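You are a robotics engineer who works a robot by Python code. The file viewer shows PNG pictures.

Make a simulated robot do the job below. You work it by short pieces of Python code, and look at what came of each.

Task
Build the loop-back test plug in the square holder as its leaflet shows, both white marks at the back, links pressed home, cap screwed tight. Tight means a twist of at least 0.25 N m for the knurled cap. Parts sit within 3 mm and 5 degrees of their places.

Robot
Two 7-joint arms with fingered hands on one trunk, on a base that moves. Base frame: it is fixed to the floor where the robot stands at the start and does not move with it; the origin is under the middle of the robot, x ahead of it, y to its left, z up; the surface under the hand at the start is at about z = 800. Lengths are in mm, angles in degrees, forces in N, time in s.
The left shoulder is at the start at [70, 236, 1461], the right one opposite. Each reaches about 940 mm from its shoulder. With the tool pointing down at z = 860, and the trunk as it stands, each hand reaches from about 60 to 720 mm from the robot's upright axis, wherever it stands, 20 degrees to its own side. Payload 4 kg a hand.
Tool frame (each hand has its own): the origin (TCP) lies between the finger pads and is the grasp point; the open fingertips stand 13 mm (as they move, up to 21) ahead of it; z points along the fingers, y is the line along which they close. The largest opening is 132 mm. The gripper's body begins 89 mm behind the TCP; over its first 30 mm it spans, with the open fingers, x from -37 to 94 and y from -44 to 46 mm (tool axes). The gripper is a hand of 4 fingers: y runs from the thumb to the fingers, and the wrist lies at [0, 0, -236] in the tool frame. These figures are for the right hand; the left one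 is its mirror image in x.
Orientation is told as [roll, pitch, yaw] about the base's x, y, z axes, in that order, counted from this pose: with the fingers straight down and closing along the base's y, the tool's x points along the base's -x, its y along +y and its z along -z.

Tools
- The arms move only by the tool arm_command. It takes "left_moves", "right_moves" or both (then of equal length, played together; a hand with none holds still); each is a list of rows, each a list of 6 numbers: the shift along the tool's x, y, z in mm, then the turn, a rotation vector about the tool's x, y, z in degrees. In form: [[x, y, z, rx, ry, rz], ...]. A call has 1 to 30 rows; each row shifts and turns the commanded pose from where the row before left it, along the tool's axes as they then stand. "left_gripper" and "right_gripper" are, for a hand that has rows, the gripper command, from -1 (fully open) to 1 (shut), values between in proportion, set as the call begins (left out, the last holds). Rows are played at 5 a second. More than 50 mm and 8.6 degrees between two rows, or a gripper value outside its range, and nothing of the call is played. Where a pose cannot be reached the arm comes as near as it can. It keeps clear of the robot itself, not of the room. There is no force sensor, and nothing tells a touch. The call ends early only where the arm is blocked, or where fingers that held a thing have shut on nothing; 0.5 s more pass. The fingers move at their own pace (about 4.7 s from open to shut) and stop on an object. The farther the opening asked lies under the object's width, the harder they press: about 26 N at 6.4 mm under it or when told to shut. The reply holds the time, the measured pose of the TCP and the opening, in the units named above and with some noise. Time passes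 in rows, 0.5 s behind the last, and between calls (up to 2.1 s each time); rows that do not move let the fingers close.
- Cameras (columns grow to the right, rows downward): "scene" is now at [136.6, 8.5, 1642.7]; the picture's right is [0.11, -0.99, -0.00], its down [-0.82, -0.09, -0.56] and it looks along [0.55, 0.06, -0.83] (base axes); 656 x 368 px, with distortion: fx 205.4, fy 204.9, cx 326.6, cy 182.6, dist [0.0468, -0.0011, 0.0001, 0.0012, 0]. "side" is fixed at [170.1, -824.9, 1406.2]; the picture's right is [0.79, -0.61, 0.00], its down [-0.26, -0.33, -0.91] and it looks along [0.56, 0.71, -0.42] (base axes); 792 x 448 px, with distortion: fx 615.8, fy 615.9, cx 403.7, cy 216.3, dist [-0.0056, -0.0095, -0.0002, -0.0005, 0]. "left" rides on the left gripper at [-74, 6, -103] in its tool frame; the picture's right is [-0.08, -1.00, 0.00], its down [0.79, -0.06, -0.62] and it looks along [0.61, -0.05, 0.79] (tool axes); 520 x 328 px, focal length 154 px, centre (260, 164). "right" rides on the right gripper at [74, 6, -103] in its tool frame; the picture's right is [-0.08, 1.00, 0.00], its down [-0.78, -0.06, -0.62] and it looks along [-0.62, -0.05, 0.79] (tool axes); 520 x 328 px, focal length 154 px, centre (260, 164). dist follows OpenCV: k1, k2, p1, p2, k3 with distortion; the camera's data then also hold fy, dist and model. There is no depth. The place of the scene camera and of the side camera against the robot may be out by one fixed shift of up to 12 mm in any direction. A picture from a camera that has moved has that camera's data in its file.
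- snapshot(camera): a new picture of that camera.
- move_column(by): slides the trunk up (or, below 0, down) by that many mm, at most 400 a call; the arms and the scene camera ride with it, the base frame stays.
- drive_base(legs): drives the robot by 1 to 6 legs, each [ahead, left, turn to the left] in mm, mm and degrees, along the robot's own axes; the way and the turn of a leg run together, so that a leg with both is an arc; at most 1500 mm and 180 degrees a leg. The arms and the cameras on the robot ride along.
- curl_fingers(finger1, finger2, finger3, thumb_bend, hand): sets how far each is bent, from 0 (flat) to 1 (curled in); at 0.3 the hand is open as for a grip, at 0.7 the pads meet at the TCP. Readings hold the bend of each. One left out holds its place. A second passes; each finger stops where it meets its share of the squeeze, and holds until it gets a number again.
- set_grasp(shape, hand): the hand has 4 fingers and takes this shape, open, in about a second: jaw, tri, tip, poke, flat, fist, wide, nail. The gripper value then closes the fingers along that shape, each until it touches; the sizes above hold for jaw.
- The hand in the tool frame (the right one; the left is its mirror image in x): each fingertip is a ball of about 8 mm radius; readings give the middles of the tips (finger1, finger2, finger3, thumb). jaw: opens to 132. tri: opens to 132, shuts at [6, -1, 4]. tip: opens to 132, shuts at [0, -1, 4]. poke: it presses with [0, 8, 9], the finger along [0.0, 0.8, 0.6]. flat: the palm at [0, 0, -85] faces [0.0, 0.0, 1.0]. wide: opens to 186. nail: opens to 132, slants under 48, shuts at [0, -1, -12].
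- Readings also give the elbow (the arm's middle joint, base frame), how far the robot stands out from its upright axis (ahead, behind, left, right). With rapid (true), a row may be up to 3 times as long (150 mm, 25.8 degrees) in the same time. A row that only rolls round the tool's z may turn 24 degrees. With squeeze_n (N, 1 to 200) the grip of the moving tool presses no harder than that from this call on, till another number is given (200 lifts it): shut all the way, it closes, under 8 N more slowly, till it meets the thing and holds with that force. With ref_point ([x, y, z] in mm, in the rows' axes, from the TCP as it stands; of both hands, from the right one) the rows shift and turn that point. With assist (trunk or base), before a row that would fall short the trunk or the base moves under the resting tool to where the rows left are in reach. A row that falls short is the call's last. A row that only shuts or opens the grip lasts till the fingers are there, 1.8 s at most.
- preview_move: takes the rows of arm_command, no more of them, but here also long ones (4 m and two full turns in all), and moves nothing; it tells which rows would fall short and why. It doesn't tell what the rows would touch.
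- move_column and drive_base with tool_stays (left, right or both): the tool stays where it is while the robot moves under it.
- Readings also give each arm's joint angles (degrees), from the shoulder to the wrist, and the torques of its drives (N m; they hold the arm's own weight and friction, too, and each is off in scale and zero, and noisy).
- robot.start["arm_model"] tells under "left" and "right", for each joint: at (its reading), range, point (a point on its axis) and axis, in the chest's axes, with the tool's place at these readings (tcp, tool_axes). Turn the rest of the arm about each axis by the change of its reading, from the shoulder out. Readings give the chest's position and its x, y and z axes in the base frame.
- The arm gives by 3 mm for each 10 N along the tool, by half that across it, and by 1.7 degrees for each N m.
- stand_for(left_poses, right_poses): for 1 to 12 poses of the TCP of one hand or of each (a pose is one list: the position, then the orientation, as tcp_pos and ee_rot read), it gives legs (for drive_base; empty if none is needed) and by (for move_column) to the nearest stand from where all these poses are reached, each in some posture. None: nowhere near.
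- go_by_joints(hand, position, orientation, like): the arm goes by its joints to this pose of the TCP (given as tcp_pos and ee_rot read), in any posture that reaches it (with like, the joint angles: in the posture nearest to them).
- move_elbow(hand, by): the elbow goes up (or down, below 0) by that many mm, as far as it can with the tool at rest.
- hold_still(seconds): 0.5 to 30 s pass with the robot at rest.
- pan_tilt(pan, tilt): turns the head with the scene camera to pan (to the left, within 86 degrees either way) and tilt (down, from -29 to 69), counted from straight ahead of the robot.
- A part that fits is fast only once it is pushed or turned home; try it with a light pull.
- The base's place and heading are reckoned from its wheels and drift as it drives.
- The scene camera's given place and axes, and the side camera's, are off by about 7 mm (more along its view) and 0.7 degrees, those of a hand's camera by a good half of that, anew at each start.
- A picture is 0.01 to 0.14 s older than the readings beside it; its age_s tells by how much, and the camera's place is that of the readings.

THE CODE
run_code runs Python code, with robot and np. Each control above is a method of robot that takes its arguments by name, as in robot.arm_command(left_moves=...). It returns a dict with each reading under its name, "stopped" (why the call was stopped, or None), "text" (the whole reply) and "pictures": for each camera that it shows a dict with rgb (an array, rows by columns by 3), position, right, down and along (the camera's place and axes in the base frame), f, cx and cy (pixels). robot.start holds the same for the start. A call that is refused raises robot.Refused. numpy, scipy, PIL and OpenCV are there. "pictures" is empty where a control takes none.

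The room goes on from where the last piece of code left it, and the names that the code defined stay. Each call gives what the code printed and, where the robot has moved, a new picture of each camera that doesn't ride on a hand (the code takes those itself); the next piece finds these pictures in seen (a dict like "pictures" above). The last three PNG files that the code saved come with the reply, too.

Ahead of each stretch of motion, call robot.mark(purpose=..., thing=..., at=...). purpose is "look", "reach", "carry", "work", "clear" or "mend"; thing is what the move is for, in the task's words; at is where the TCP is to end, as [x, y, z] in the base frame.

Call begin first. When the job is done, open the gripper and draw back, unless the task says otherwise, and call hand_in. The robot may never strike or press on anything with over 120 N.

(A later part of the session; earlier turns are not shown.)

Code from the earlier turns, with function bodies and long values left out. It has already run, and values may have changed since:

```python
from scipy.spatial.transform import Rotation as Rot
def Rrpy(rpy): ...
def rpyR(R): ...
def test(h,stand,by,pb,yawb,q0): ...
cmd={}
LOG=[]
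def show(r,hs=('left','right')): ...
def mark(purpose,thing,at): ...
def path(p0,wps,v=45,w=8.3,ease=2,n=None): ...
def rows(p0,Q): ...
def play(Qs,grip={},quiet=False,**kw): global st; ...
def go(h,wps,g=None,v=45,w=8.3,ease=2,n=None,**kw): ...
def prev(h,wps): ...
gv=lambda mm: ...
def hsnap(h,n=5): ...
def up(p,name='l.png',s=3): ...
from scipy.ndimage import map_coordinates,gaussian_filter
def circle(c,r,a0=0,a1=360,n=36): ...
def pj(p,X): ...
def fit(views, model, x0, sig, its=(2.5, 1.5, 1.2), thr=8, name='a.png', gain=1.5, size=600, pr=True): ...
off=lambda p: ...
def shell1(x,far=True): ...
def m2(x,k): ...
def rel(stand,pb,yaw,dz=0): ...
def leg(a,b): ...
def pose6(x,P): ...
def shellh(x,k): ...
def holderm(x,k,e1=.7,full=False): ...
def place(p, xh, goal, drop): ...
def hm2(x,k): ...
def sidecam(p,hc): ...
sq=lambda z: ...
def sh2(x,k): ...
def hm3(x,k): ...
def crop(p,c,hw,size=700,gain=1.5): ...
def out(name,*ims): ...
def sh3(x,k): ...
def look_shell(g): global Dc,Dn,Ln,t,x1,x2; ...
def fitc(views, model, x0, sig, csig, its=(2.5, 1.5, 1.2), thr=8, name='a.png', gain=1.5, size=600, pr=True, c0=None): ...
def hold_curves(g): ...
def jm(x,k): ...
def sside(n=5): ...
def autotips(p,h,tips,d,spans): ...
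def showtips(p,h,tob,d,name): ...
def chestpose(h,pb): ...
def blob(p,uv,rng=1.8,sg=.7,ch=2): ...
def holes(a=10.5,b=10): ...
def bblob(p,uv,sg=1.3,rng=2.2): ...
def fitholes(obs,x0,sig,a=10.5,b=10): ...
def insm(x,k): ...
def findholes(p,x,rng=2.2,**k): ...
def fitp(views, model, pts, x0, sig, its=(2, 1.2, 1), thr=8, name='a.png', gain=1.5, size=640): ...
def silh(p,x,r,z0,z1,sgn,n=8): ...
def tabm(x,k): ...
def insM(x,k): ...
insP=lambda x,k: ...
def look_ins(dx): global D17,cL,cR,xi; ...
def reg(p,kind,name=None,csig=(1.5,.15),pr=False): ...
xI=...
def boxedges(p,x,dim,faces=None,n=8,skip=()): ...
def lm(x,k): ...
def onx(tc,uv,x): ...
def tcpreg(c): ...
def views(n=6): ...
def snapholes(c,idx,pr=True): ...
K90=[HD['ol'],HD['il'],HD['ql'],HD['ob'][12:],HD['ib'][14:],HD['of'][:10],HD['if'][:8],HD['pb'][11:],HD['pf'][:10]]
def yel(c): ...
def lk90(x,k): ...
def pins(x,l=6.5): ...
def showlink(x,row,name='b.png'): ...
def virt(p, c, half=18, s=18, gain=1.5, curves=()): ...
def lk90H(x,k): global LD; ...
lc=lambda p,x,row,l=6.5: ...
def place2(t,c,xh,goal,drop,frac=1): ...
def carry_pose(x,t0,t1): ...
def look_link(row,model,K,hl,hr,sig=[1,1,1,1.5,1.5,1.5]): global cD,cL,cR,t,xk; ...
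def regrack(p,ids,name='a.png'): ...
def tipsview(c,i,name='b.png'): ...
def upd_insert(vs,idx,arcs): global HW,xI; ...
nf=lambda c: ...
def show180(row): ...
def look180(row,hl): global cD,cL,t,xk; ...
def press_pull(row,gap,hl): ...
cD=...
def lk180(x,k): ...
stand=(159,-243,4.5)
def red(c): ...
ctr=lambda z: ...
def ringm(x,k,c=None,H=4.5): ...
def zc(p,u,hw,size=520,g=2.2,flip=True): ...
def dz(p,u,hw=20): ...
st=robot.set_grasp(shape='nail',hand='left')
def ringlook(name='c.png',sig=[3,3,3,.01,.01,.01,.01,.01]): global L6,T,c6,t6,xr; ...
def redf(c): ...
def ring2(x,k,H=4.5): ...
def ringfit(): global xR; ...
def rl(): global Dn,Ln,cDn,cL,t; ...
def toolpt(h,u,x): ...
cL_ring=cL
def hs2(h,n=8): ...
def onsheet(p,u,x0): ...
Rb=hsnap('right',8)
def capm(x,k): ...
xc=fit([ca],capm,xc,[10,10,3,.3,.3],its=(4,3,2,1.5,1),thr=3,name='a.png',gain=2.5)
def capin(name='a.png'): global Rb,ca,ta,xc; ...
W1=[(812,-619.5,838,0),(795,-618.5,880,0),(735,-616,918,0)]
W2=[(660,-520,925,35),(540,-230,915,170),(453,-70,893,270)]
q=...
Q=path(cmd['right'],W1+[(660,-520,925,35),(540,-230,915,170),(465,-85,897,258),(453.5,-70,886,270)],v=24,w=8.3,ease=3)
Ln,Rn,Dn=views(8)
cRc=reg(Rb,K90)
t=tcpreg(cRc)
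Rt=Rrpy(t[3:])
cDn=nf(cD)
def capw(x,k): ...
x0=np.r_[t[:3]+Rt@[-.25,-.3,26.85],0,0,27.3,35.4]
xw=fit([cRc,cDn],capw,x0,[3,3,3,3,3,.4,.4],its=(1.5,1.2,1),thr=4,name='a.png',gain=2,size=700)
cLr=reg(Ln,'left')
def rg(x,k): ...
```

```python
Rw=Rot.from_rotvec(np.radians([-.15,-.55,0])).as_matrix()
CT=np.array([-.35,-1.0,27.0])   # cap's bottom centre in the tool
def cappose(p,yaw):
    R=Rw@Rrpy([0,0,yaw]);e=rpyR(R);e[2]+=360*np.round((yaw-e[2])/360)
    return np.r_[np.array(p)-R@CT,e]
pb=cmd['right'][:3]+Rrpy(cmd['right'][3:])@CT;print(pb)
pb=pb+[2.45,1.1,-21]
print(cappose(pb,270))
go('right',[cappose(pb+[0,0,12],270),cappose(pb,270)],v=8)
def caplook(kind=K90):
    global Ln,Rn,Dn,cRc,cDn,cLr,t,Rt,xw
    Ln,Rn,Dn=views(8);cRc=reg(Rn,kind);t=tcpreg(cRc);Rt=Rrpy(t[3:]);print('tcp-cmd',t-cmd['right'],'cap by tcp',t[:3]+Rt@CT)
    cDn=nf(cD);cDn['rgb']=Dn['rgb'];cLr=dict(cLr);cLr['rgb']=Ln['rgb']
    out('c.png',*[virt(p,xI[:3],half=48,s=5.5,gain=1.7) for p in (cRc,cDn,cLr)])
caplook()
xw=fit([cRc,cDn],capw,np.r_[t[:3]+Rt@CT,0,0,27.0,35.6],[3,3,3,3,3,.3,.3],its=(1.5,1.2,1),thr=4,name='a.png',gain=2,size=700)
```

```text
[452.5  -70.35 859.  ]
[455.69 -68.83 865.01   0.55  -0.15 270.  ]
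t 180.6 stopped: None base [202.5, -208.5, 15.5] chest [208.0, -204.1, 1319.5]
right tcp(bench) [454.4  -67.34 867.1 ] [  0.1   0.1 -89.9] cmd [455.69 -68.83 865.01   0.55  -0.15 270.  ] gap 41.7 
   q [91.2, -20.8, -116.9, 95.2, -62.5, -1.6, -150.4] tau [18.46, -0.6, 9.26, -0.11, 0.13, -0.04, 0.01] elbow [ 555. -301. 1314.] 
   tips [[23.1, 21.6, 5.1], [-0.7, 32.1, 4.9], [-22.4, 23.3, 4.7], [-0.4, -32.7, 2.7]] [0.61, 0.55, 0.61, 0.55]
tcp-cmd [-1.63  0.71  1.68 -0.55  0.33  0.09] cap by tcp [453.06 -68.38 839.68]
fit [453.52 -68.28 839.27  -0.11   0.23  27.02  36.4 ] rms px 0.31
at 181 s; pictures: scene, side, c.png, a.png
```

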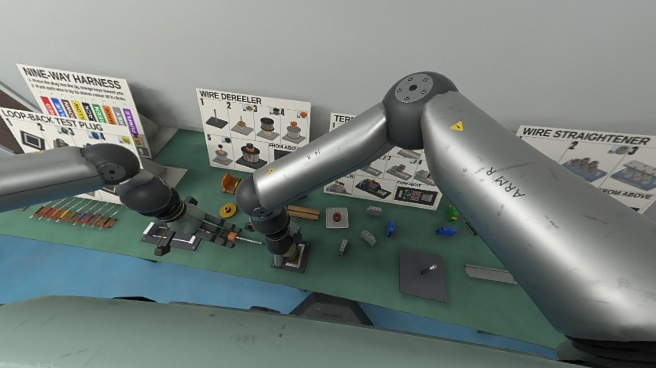

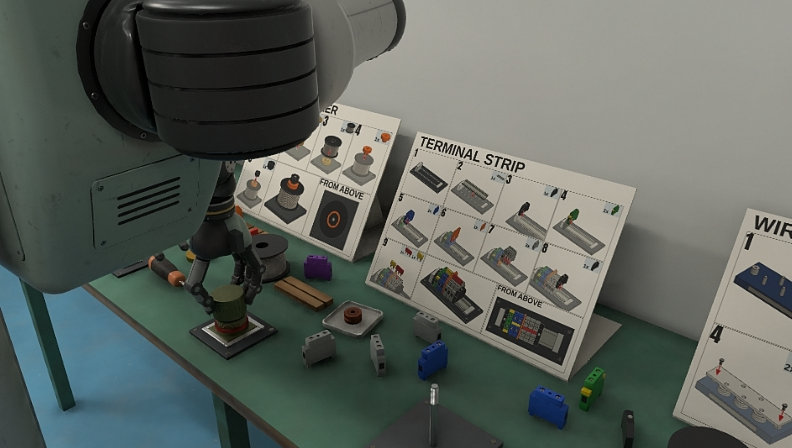

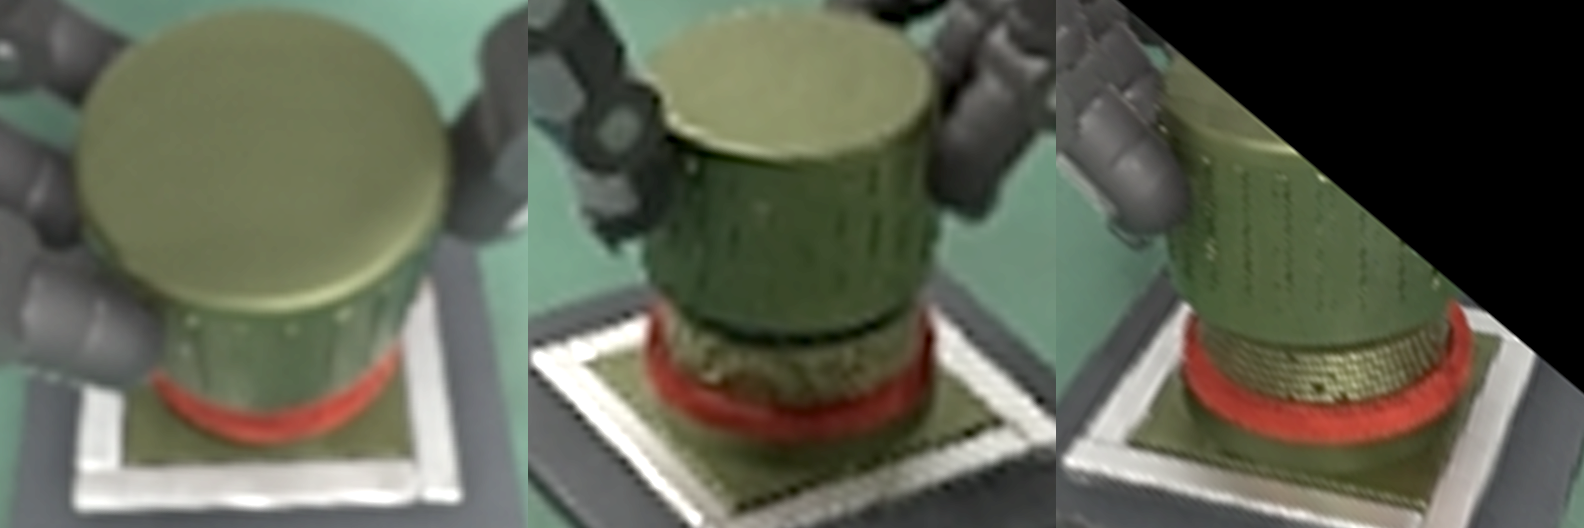

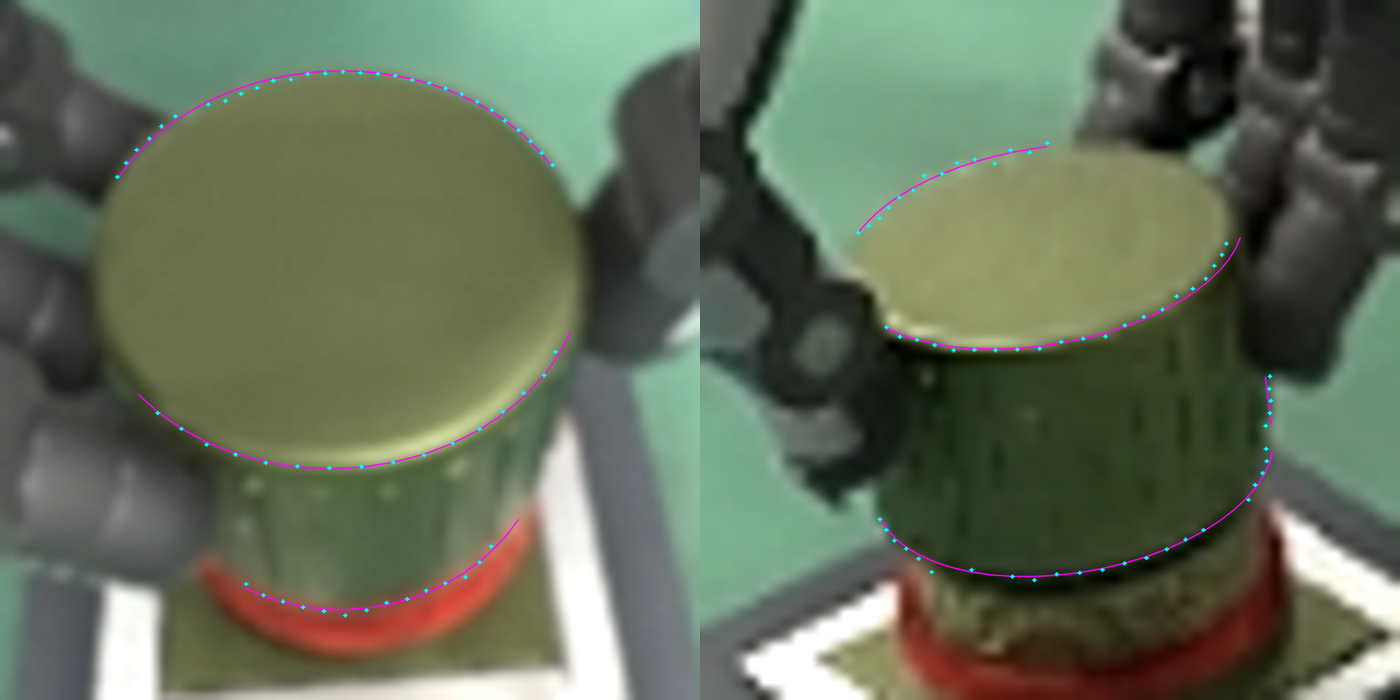

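```python
pb=pb+[-.4,-1.6,-7.5]
play({'right':np.array([cappose(pb+[0,0,z],270) for z in (6.5,5,3.2,1.5,0)])})
caplook()
```

```text
t 181.8 stopped: None base [202.5, -208.5, 15.5] chest [208.0, -204.3, 1319.5]
right tcp(bench) [455.04 -69.81 859.9 ] [  0.1   0.  -89.9] cmd [455.29 -70.43 857.51   0.55  -0.15 270.  ] gap 41.7 
   q [87.4, -19.7, -115.4, 94.0, -65.6, -4.4, -152.5] tau [19.26, -1.42, 9.66, 0.67, 0.09, -0.1, 0.02] elbow [ 555. -306. 1291.] 
   tips [[23.1, 21.6, 5.1], [-0.7, 32.1, 4.9], [-22.4, 23.3, 4.7], [-0.4, -32.7, 2.7]] [0.61, 0.55, 0.61, 0.55]
tcp-cmd [-1.79  0.62  0.85 -0.53  0.23  0.06] cap by tcp [452.51 -70.12 831.36]
at 182 s; pictures: scene, side, c.png
```

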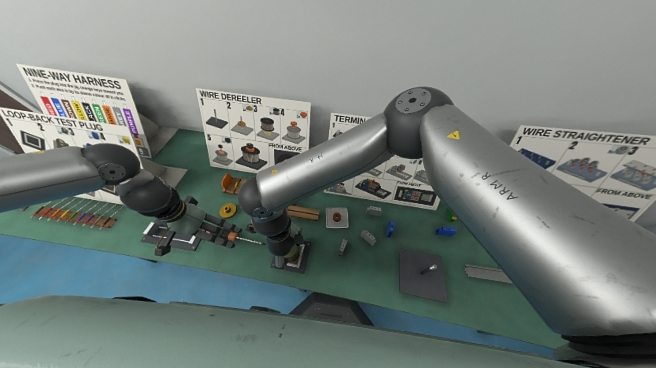

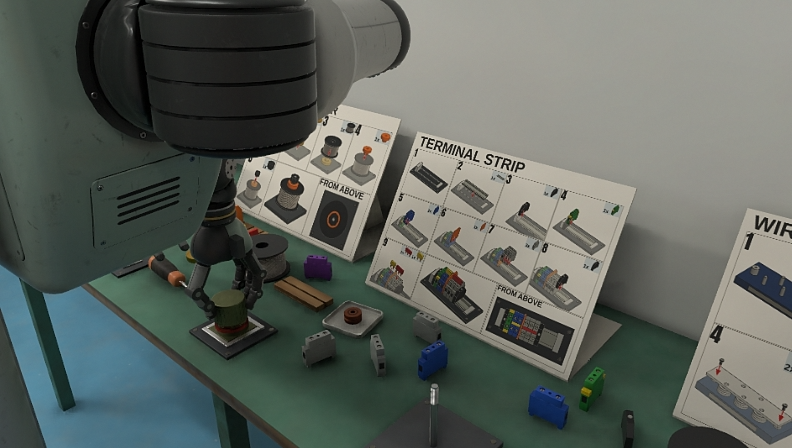

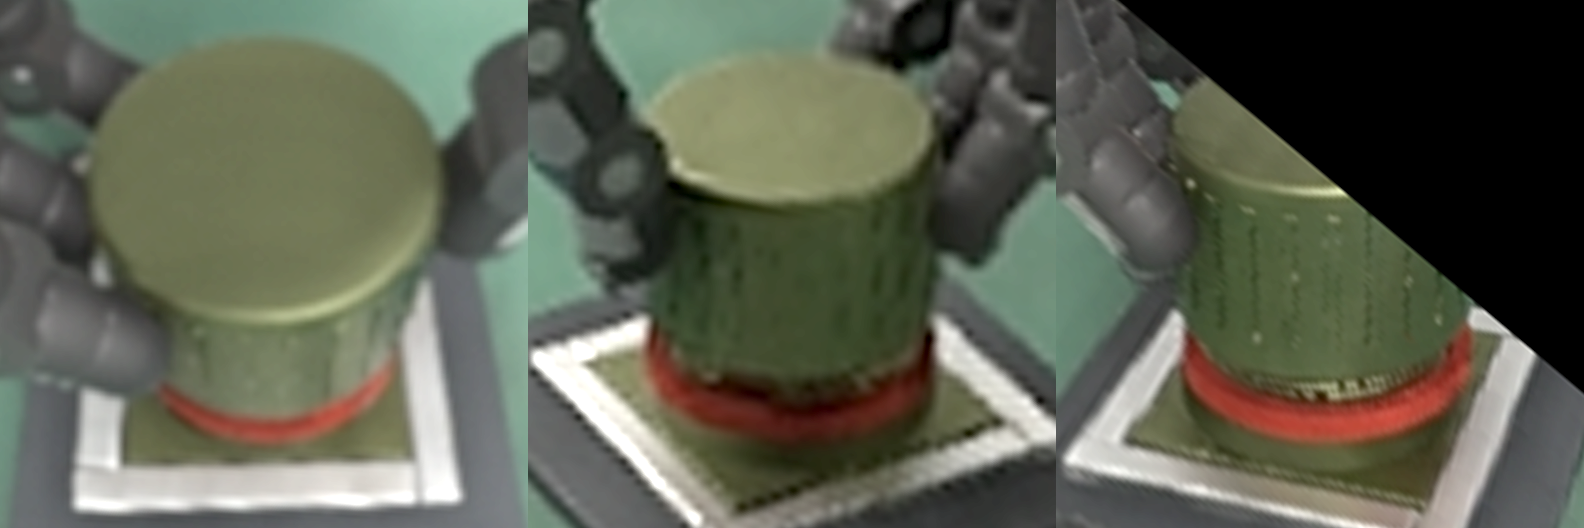

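```python
pb=pb+[.2,0,-7]
play({'right':np.array([cappose(pb+[0,0,z],270) for z in (5,3,1.3,0)])})
caplook()
```

```text
t 182.9 stopped: None base [202.5, -208.5, 15.5] chest [206.2, -206.6, 1320.7]
right tcp(bench) [455.53 -69.9  856.5 ] [  0.3   0.1 -89.8] cmd [455.49 -70.43 850.51   0.55  -0.15 270.  ] gap 41.7 
   q [87.1, -19.8, -115.8, 93.6, -65.3, -4.7, -152.8] tau [15.8, -1.42, 6.16, 0.14, 0.4, -0.01, 0.0] elbow [ 554. -307. 1292.] 
   tips [[23.1, 21.6, 5.1], [-0.7, 32.1, 4.9], [-23.0, 22.3, 4.9], [-0.4, -32.7, 2.7]] [0.62, 0.56, 0.61, 0.55]
tcp-cmd [-1.49  0.5   5.   -0.46  0.28  0.17] cap by tcp [453.05 -70.22 828.51]
at 183 s; pictures: scene, side, c.png
```

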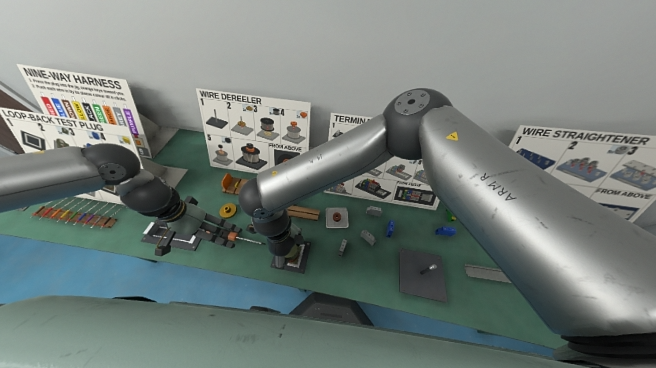

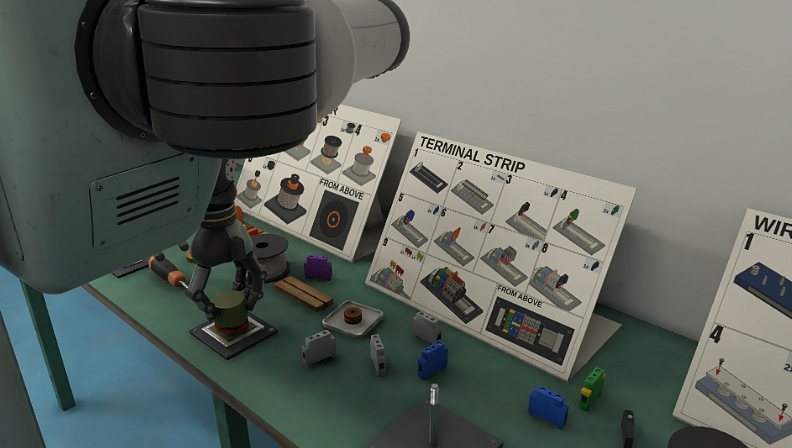

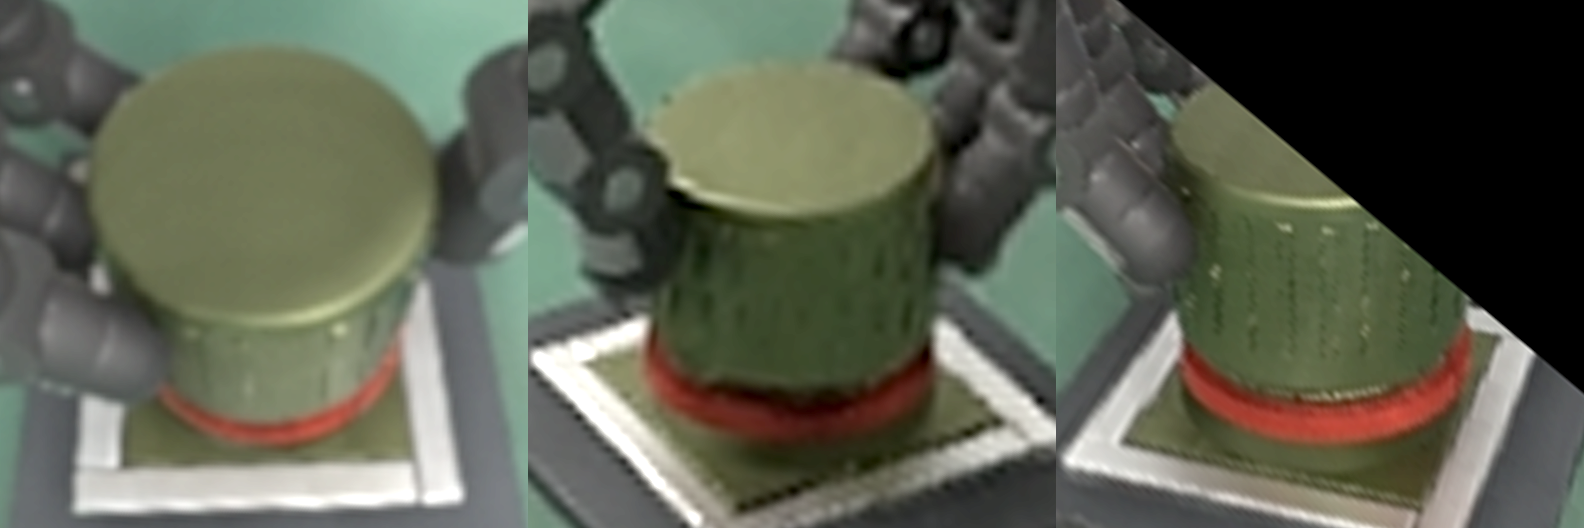

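```python
yawc=270.
def roll(steps,**kw):
    global st,yawc
    st=robot.arm_command(right_moves=[[0,0,0,0,0,float(s)] for s in steps],ref_point=[float(v) for v in CT],**kw)
    yawc-=sum(steps);cmd['right']=cappose(pb,yawc);LOG.append(({h:c.copy() for h,c in cmd.items()},st))
    if st['stopped']: print('STOPPED',st['text'])
    show(st,['right'])
print(rows(cappose(pb,270),[cappose(pb,255)]))
assert rows(cappose(pb,270),[cappose(pb,255)])[0][5]>0
mark('work','knurled cap screwed tight',np.array([454,-70,850]))
roll([6,12]+[15]*7+[12])
caplook('right')
```

```text
[[-0.2707450059013528, 0.056512492074970756, -8.414673092413702e-16, -6.759196782341443e-15, 1.505059481689475e-14, 15.000000000000021]]
t 185.3 stopped: None base [202.5, -208.5, 15.5] chest [207.4, -204.7, 1320.9]
right tcp(bench) [454.42 -70.91 856.9 ] [  0.    0.5 135.4] cmd [454.03 -71.73 850.5   -0.28   0.49 135.  ] gap 42.2 
   q [78.2, -16.7, -108.1, 91.5, -75.9, -12.1, -22.5] tau [15.53, -3.26, 7.62, 2.52, 0.18, 0.52, 0.06] elbow [ 551. -323. 1246.] 
   tips [[23.1, 21.6, 5.1], [-0.7, 32.1, 4.9], [-23.0, 22.3, 4.9], [0.3, -33.9, 2.9]] [0.62, 0.56, 0.62, 0.55]
tcp-cmd [-2.64  0.81  3.68  0.28  0.01  0.58] cap by tcp [452.02 -70.13 827.17]
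at 185 s; pictures: scene, side, c.png
```

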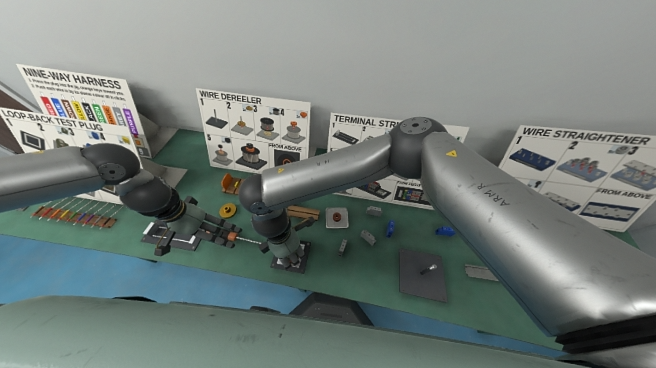

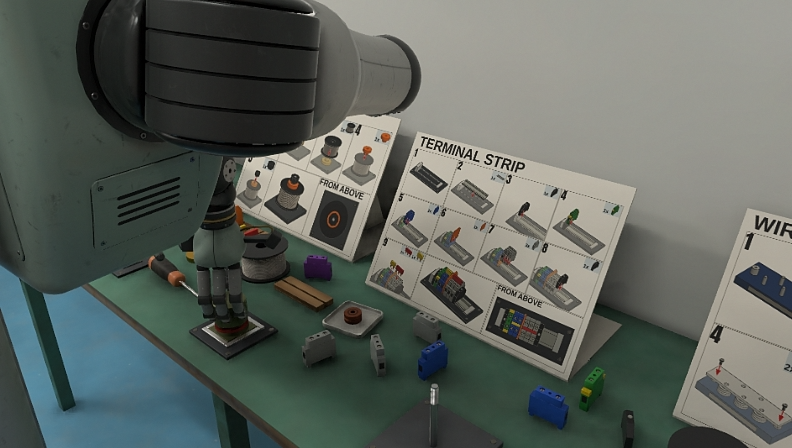

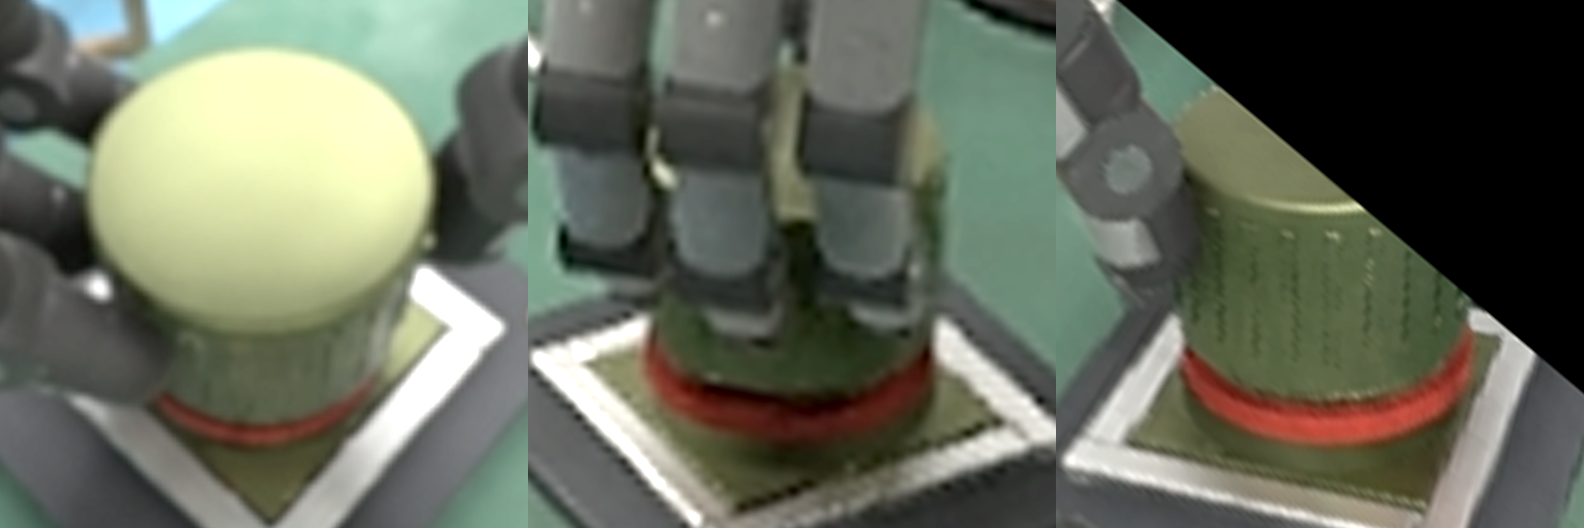

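```python
def capz(p):
    c=dict(cLr);c['rgb']=p['rgb'];zs=np.arange(852,870,.1);g=p['rgb'].astype(float).sum(2)
    v=[map_coordinates(g,pj(c,circle((452.8,-70.1,z),26.8,72,105,20)).T[::-1],order=3).mean() for z in zs]
    return zs[int(np.argmax(v))]
print('top',capz(Ln))
roll([12]+[15]*6+[12,6])
caplook('front');print('top',capz(Ln))
```

```text
top 864.9000000000029
t 187.5 stopped: None base [202.4, -208.4, 15.5] chest [207.0, -204.4, 1321.2]
right tcp(bench) [452.66 -68.94 856.2 ] [-0.2 -0.3 15.5] cmd [453.89 -69.9  850.49  -0.29  -0.49  15.  ] gap 42.0 
   q [79.7, -17.2, -109.6, 91.8, -73.9, -10.9, 98.1] tau [16.19, -2.46, 8.85, 2.3, 0.25, 0.44, 0.13] elbow [ 553. -319. 1251.] 
   tips [[22.7, 20.3, 5.6], [-0.7, 32.1, 4.9], [-23.0, 22.3, 4.9], [0.3, -33.9, 2.9]] [0.62, 0.56, 0.62, 0.55]
tcp-cmd [-1.55  1.27  3.71  0.26  0.29  0.29] cap by tcp [453.04 -69.49 827.2 ]
top 869.9000000000041
at 187 s; pictures: scene, side, c.png
```

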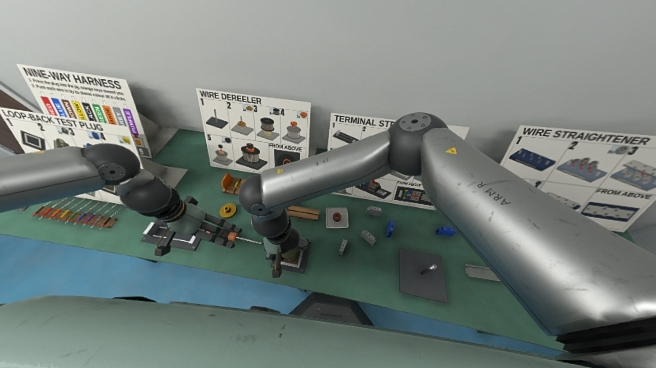

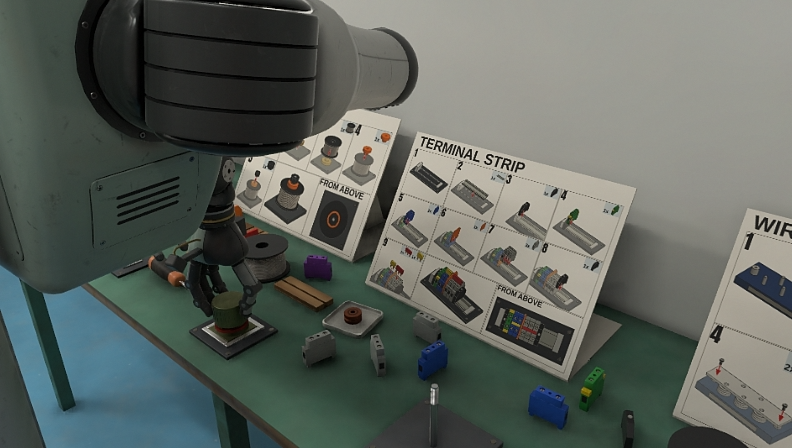

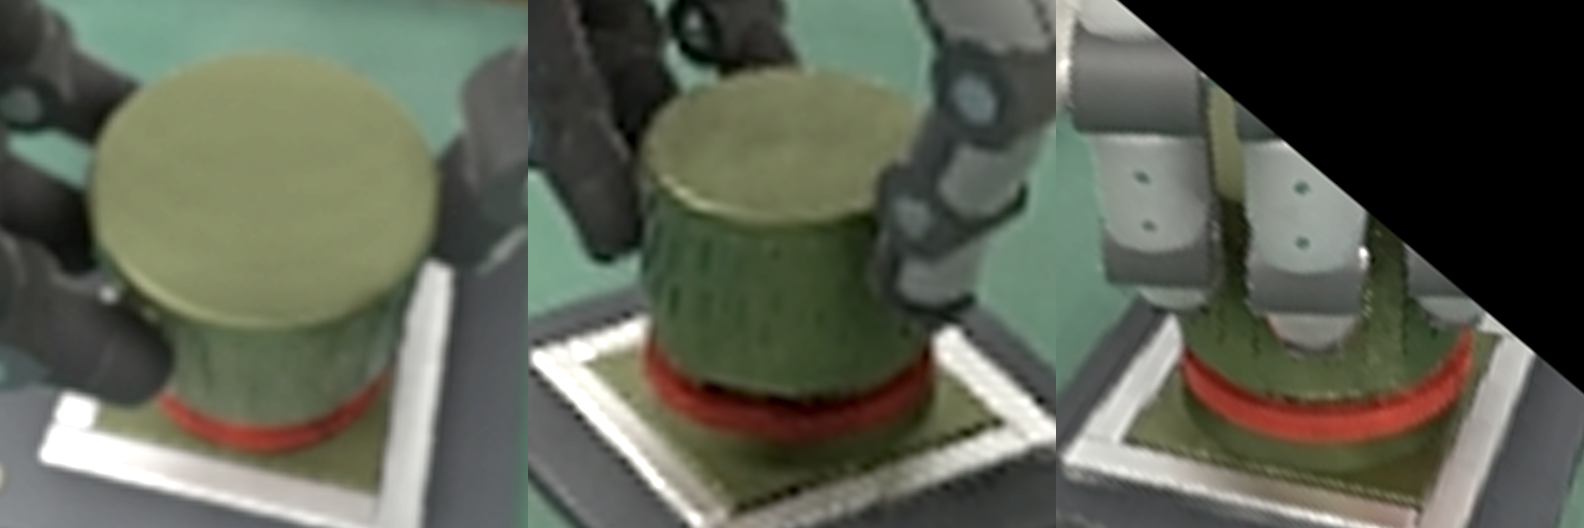

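```python
for steps in ([10,13,10],[10,13,9]):
    roll(steps)
    if abs(st['right_joint torques'][6])>.45: break
caplook('front');print('top',capz(Ln))
out('b.png',*[virt(p,xI[:3]-[0,0,8],half=36,s=11,gain=2) for p in (cDn,cLr)])
```

```text
t 188.5 stopped: None base [202.5, -208.4, 15.5] chest [207.5, -204.5, 1320.9]
right tcp(bench) [453.07 -68.92 856.  ] [  0.1  -0.2 -17.5] cmd [454.47 -69.72 850.5    0.03  -0.57 -18.  ] gap 42.0 
   q [78.4, -16.7, -108.4, 91.5, -75.2, -11.8, 130.2] tau [16.03, -3.1, 8.44, 2.58, 0.02, 0.46, 0.1] elbow [ 554. -319. 1247.] 
   tips [[22.7, 20.3, 5.6], [-0.7, 32.1, 4.9], [-23.0, 22.3, 4.9], [0.3, -33.9, 2.9]] [0.62, 0.56, 0.62, 0.55]
t 189.4 stopped: None base [202.5, -208.5, 15.5] chest [207.0, -204.6, 1321.3]
right tcp(bench) [454.45 -69.18 854.7 ] [  0.1  -0.1 -49.5] cmd [455.03 -69.87 850.5    0.32  -0.47 -50.  ] gap 42.0 
   q [77.8, -16.5, -107.9, 91.1, -75.8, -12.3, 161.8] tau [17.03, -2.45, 8.69, 2.04, 0.01, 0.06, 0.07] elbow [ 554. -324. 1243.] 
   tips [[22.7, 20.3, 5.6], [-0.7, 32.1, 4.9], [-23.0, 22.3, 4.9], [0.3, -33.9, 2.9]] [0.62, 0.56, 0.62, 0.55]
tcp-cmd [-1.24  0.89  3.71 -0.18  0.42  0.36] cap by tcp [453.33 -69.87 827.21]
top 864.2000000000028
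at 189 s; pictures: scene, side, c.png, b.png
```

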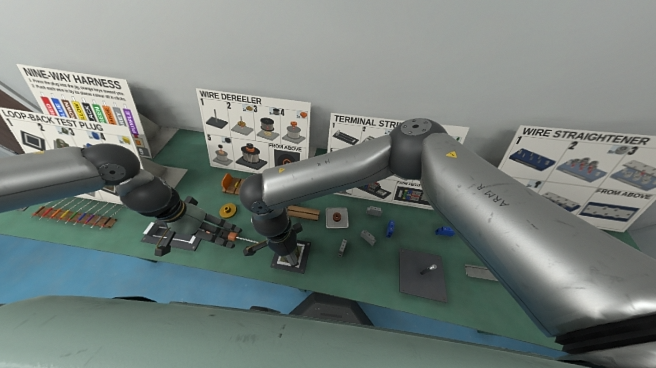

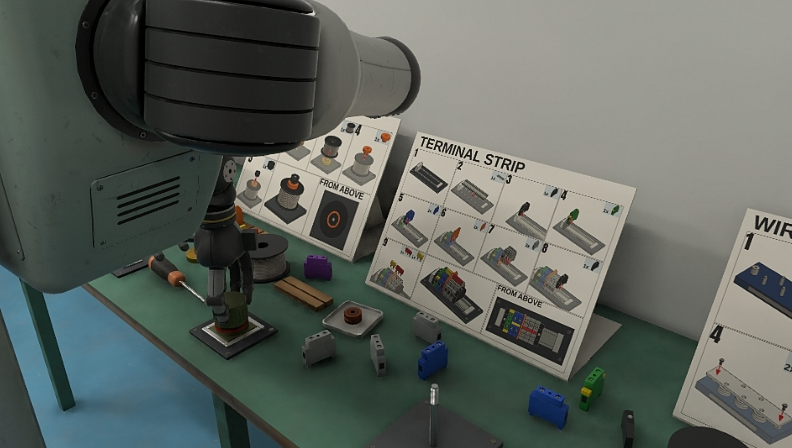

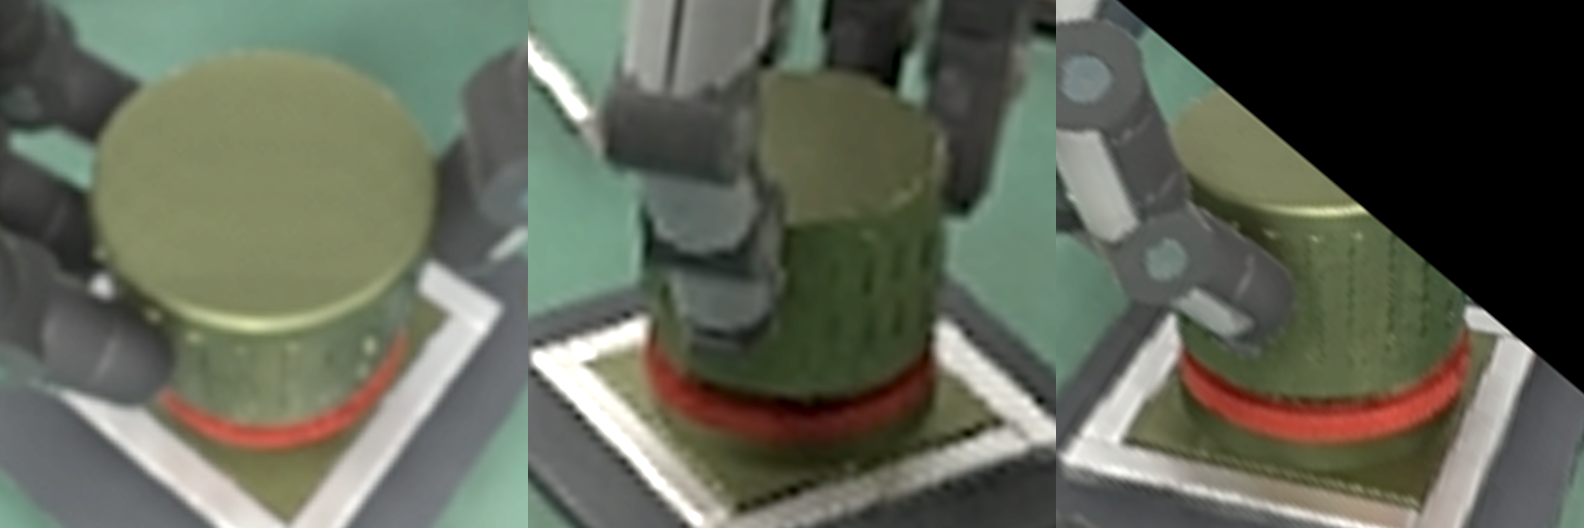

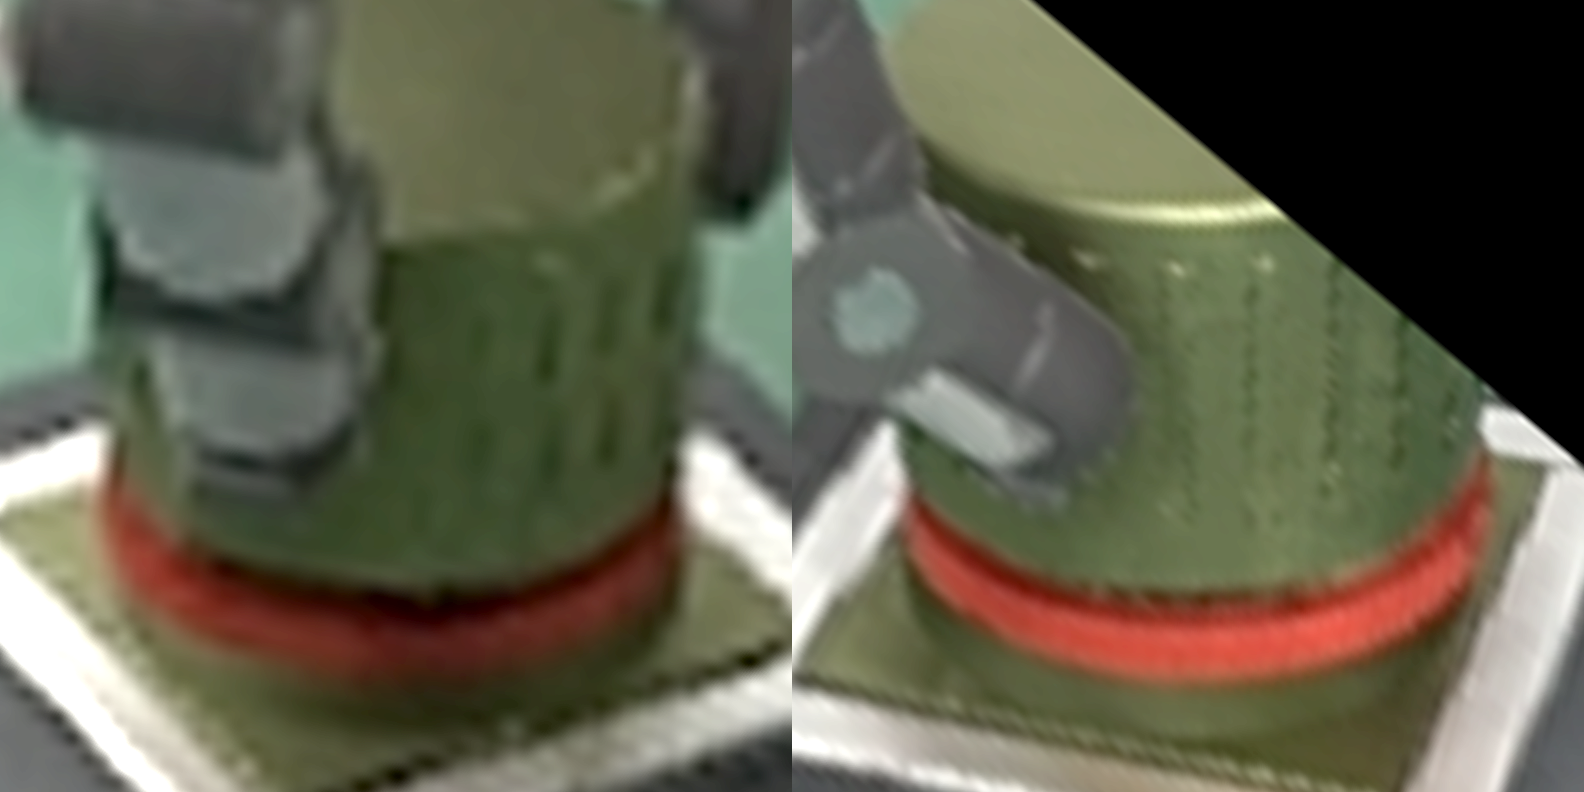

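```python
def regrip(up_,back=320):
    global pb
    pb=pb+[0,0,up_]
    play({'right':np.array([cappose(pb-[0,0,z],yawc) for z in (up_*.4,0,0)])},{'right':gv(64)},quiet=True)
    print('opened',st['right_finger_gap'],st['right_fingertips'])
    n=int(np.ceil((back-24)/23.5));roll([-12]+[-(back-24)/n]*n+[-12])
    a=hsnap('left',6);b=sside(6);print('top free',capz(a))
    play({'right':np.array([cappose(pb,yawc)]*5)},{'right':1},squeeze_n=26)
    return a,b
a,b=regrip(2.6)
caplook();print('top',capz(Ln))
xw=fit([cRc,cDn],capw,np.r_[t[:3]+Rt@CT,0,0,27.0,36.2],[3,3,3,3,3,.1,.1],its=(1.5,1.2,1),thr=4,name=None)
ca_=dict(cLr);ca_['rgb']=a['rgb'];cb_=dict(cDn);cb_['rgb']=b['rgb']
out('b.png',*[virt(p,xI[:3]-[0,0,8],half=36,s=11,gain=2) for p in (cb_,ca_)])
```

```text
opened 53.8 [[22.8, 29.1, 5.4], [-0.2, 37.5, 5.0], [-23.8, 29.3, 5.0], [-0.3, -39.4, 3.6]]
t 193.8 stopped: None base [202.5, -208.5, 15.5] chest [208.2, -204.0, 1321.6]
right tcp(bench) [455.14 -70.34 856.1 ] [  0.2  -0.3 -89.6] cmd [455.49 -70.43 853.11   0.55  -0.15 270.  ] gap 64.2 
   q [87.0, -20.0, -116.0, 93.2, -65.5, -4.4, -153.1] tau [19.47, -0.8, 9.32, 1.22, 0.06, 0.07, 0.12] elbow [ 550. -305. 1292.] 
   tips [[22.5, 39.3, 5.0], [-0.3, 40.0, 5.3], [-23.1, 40.6, 4.9], [0.2, -42.5, 3.9]] [0.51, 0.51, 0.5, 0.5]
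top free 864.6000000000029
t 196.6 stopped: None base [202.5, -208.5, 15.5] chest [208.4, -204.1, 1321.6]
right tcp(bench) [456.08 -69.7  856.4 ] [  0.2  -0.2 -89.9] cmd [455.49 -70.43 853.11   0.55  -0.15 270.  ] gap 41.6 
   q [86.9, -20.0, -116.0, 93.3, -65.5, -4.5, -152.9] tau [19.29, -0.81, 9.95, 0.95, 0.02, 0.09, 0.03] elbow [ 552. -305. 1293.] 
   tips [[22.7, 21.4, 4.6], [-0.2, 32.3, 5.4], [-23.4, 23.3, 4.6], [-0.5, -33.2, 3.4]] [0.62, 0.55, 0.61, 0.56]
tcp-cmd [-1.3   0.06  1.47 -0.43 -0.07  0.15] cap by tcp [453.25 -70.83 827.57]
top 864.6000000000029
fit [453.45 -70.46 827.13   0.01   0.86  26.99  36.21] rms px 0.35
at 197 s; pictures: scene, side, c.png, b.png
```

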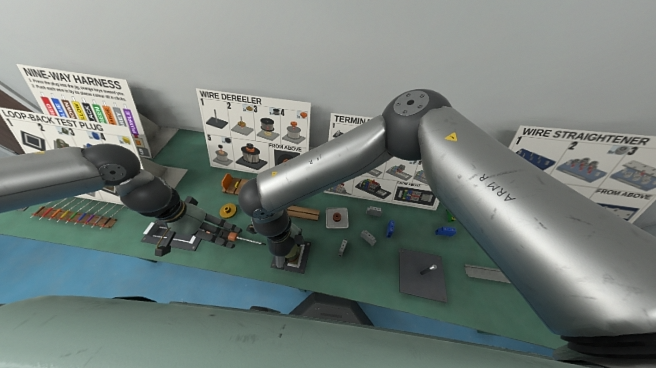

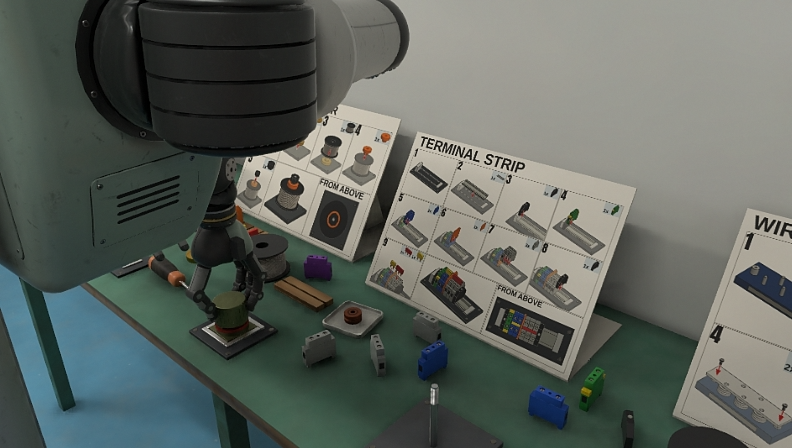

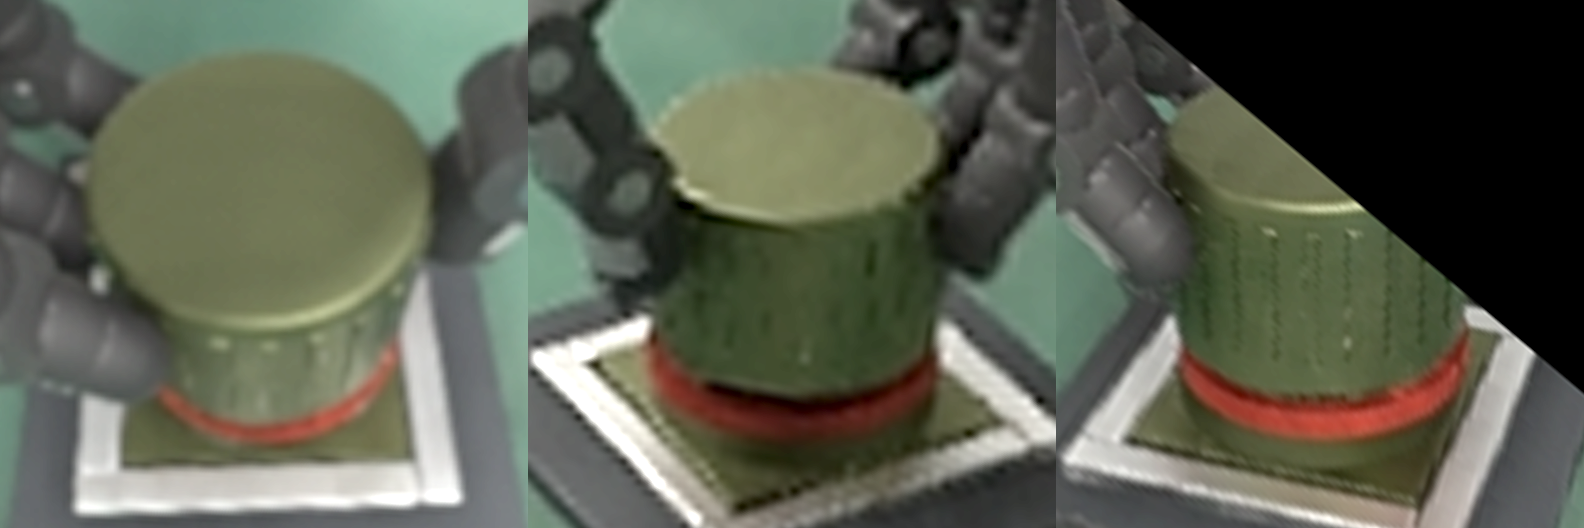

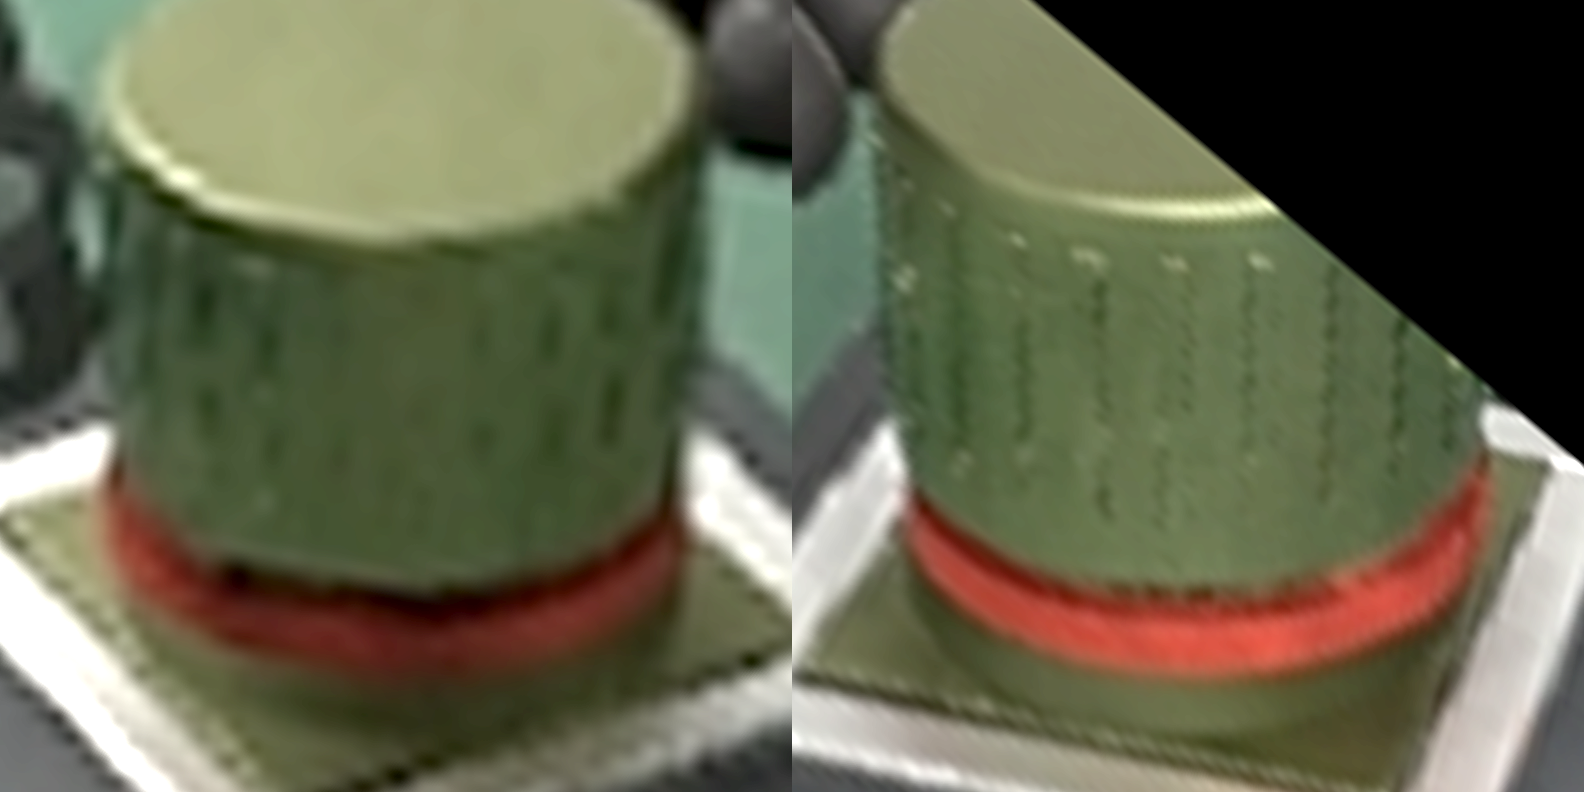

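```python
def stroke():
    global pb,yawc
    pb=pb+[-.2,.1,-1.8];yawc-=8
    play({'right':np.array([cappose(pb,yawc)])},quiet=True)
    while yawc>-45:
        roll([11,15,15,11])
        if abs(st['right_joint torques'][6])>.3 or st['stopped']: break
    caplook('front');print('top',capz(Ln),'yaw',yawc)
    out('b.png',*[virt(p,xI[:3]-[0,0,8],half=36,s=11,gain=2) for p in (cDn,cLr)])
stroke()
```

```text
t 198.3 stopped: None base [202.5, -208.4, 15.5] chest [208.4, -204.6, 1322.1]
right tcp(bench) [454.65 -70.24 855.1 ] [   0.3    0.2 -149.8] cmd [455.09 -71.37 851.31   0.4    0.4  210.  ] gap 41.3 
   q [79.3, -17.0, -109.5, 91.5, -74.2, -11.1, -97.1] tau [16.47, -2.82, 8.28, 2.01, 0.21, 0.4, 0.08] elbow [ 554. -322. 1252.] 
   tips [[22.7, 21.4, 4.6], [-0.2, 32.3, 5.4], [-22.9, 21.0, 5.6], [-0.5, -33.2, 3.4]] [0.62, 0.56, 0.62, 0.55]
t 199.6 stopped: None base [202.5, -208.4, 15.5] chest [207.4, -204.5, 1321.0]
right tcp(bench) [455.49 -69.59 854.2 ] [ -0.2   0.2 157.9] cmd [454.24 -71.74 851.3   -0.07   0.57 158.  ] gap 41.2 
   q [78.2, -16.3, -108.3, 91.6, -75.3, -12.2, -45.2] tau [15.96, -3.14, 8.57, 3.46, 0.23, 0.53, 0.13] elbow [ 557. -324. 1248.] 
   tips [[23.6, 20.9, 4.5], [-0.2, 32.3, 5.4], [-22.9, 21.0, 5.6], [-0.5, -33.2, 3.4]] [0.62, 0.56, 0.62, 0.55]
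t 200.7 stopped: None base [202.5, -208.5, 15.5] chest [207.4, -204.3, 1321.2]
right tcp(bench) [453.13 -71.78 854.7 ] [  0.    0.3 106.2] cmd [453.43 -71.29 851.29  -0.49   0.3  106.  ] gap 41.4 
   q [79.9, -17.2, -109.9, 91.8, -73.6, -10.4, 7.3] tau [16.08, -3.09, 9.19, 3.19, -0.01, 0.81, 0.09] elbow [ 556. -318. 1253.] 
   tips [[23.6, 20.9, 4.5], [-0.2, 32.3, 5.4], [-22.9, 21.0, 5.6], [-0.5, -33.2, 3.4]] [0.62, 0.56, 0.62, 0.55]
t 201.9 stopped: None base [202.5, -208.5, 15.5] chest [207.6, -204.8, 1320.7]
right tcp(bench) [453.14 -70.15 854.9 ] [-0.6 -0.1 53.9] cmd [453.28 -70.37 851.29  -0.53  -0.2   54.  ] gap 41.7 
   q [79.0, -17.3, -109.2, 91.6, -74.7, -11.4, 59.5] tau [15.92, -3.48, 9.67, 3.02, 0.5, 0.73, 0.05] elbow [ 552. -321. 1249.] 
   tips [[23.6, 20.9, 4.5], [-0.5, 31.0, 5.1], [-22.9, 21.0, 5.6], [-0.5, -33.2, 3.4]] [0.62, 0.56, 0.62, 0.55]
t 203.0 stopped: None base [202.5, -208.5, 15.5] chest [209.3, -203.8, 1320.8]
right tcp(bench) [453.21 -69.25 854.2 ] [-0.3 -0.5  2.1] cmd [453.91 -69.69 851.29  -0.17  -0.54   2.  ] gap 41.7 
   q [78.6, -17.2, -109.0, 91.4, -74.9, -11.8, 111.2] tau [16.08, -4.06, 10.23, 3.39, 0.6, 0.83, 0.07] elbow [ 552. -319. 1247.] 
   tips [[23.6, 20.9, 4.5], [-0.5, 31.0, 5.1], [-22.9, 21.0, 5.6], [-0.5, -33.2, 3.4]] [0.62, 0.56, 0.62, 0.55]
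t 204.1 stopped: None base [202.5, -208.4, 15.5] chest [209.4, -203.4, 1320.8]
right tcp(bench) [454.66 -69.12 854.8 ] [  0.3  -0.5 -49.7] cmd [454.83 -69.77 851.3    0.32  -0.47 -50.  ] gap 41.5 
   q [77.3, -16.7, -107.8, 91.0, -76.4, -13.1, 162.2] tau [16.45, -3.69, 10.21, 3.64, 0.06, 0.98, 0.07] elbow [ 554. -323. 1239.] 
   tips [[23.6, 20.9, 4.5], [-0.2, 32.0, 5.3], [-22.9, 21.0, 5.6], [-0.5, -33.2, 3.4]] [0.62, 0.56, 0.62, 0.55]
tcp-cmd [-1.7   0.95  1.79 -0.08  0.2   0.12] cap by tcp [452.76 -69.75 826.09]
top 868.0000000000036 yaw -50.0
at 204 s; pictures: scene, side, c.png, b.png
```

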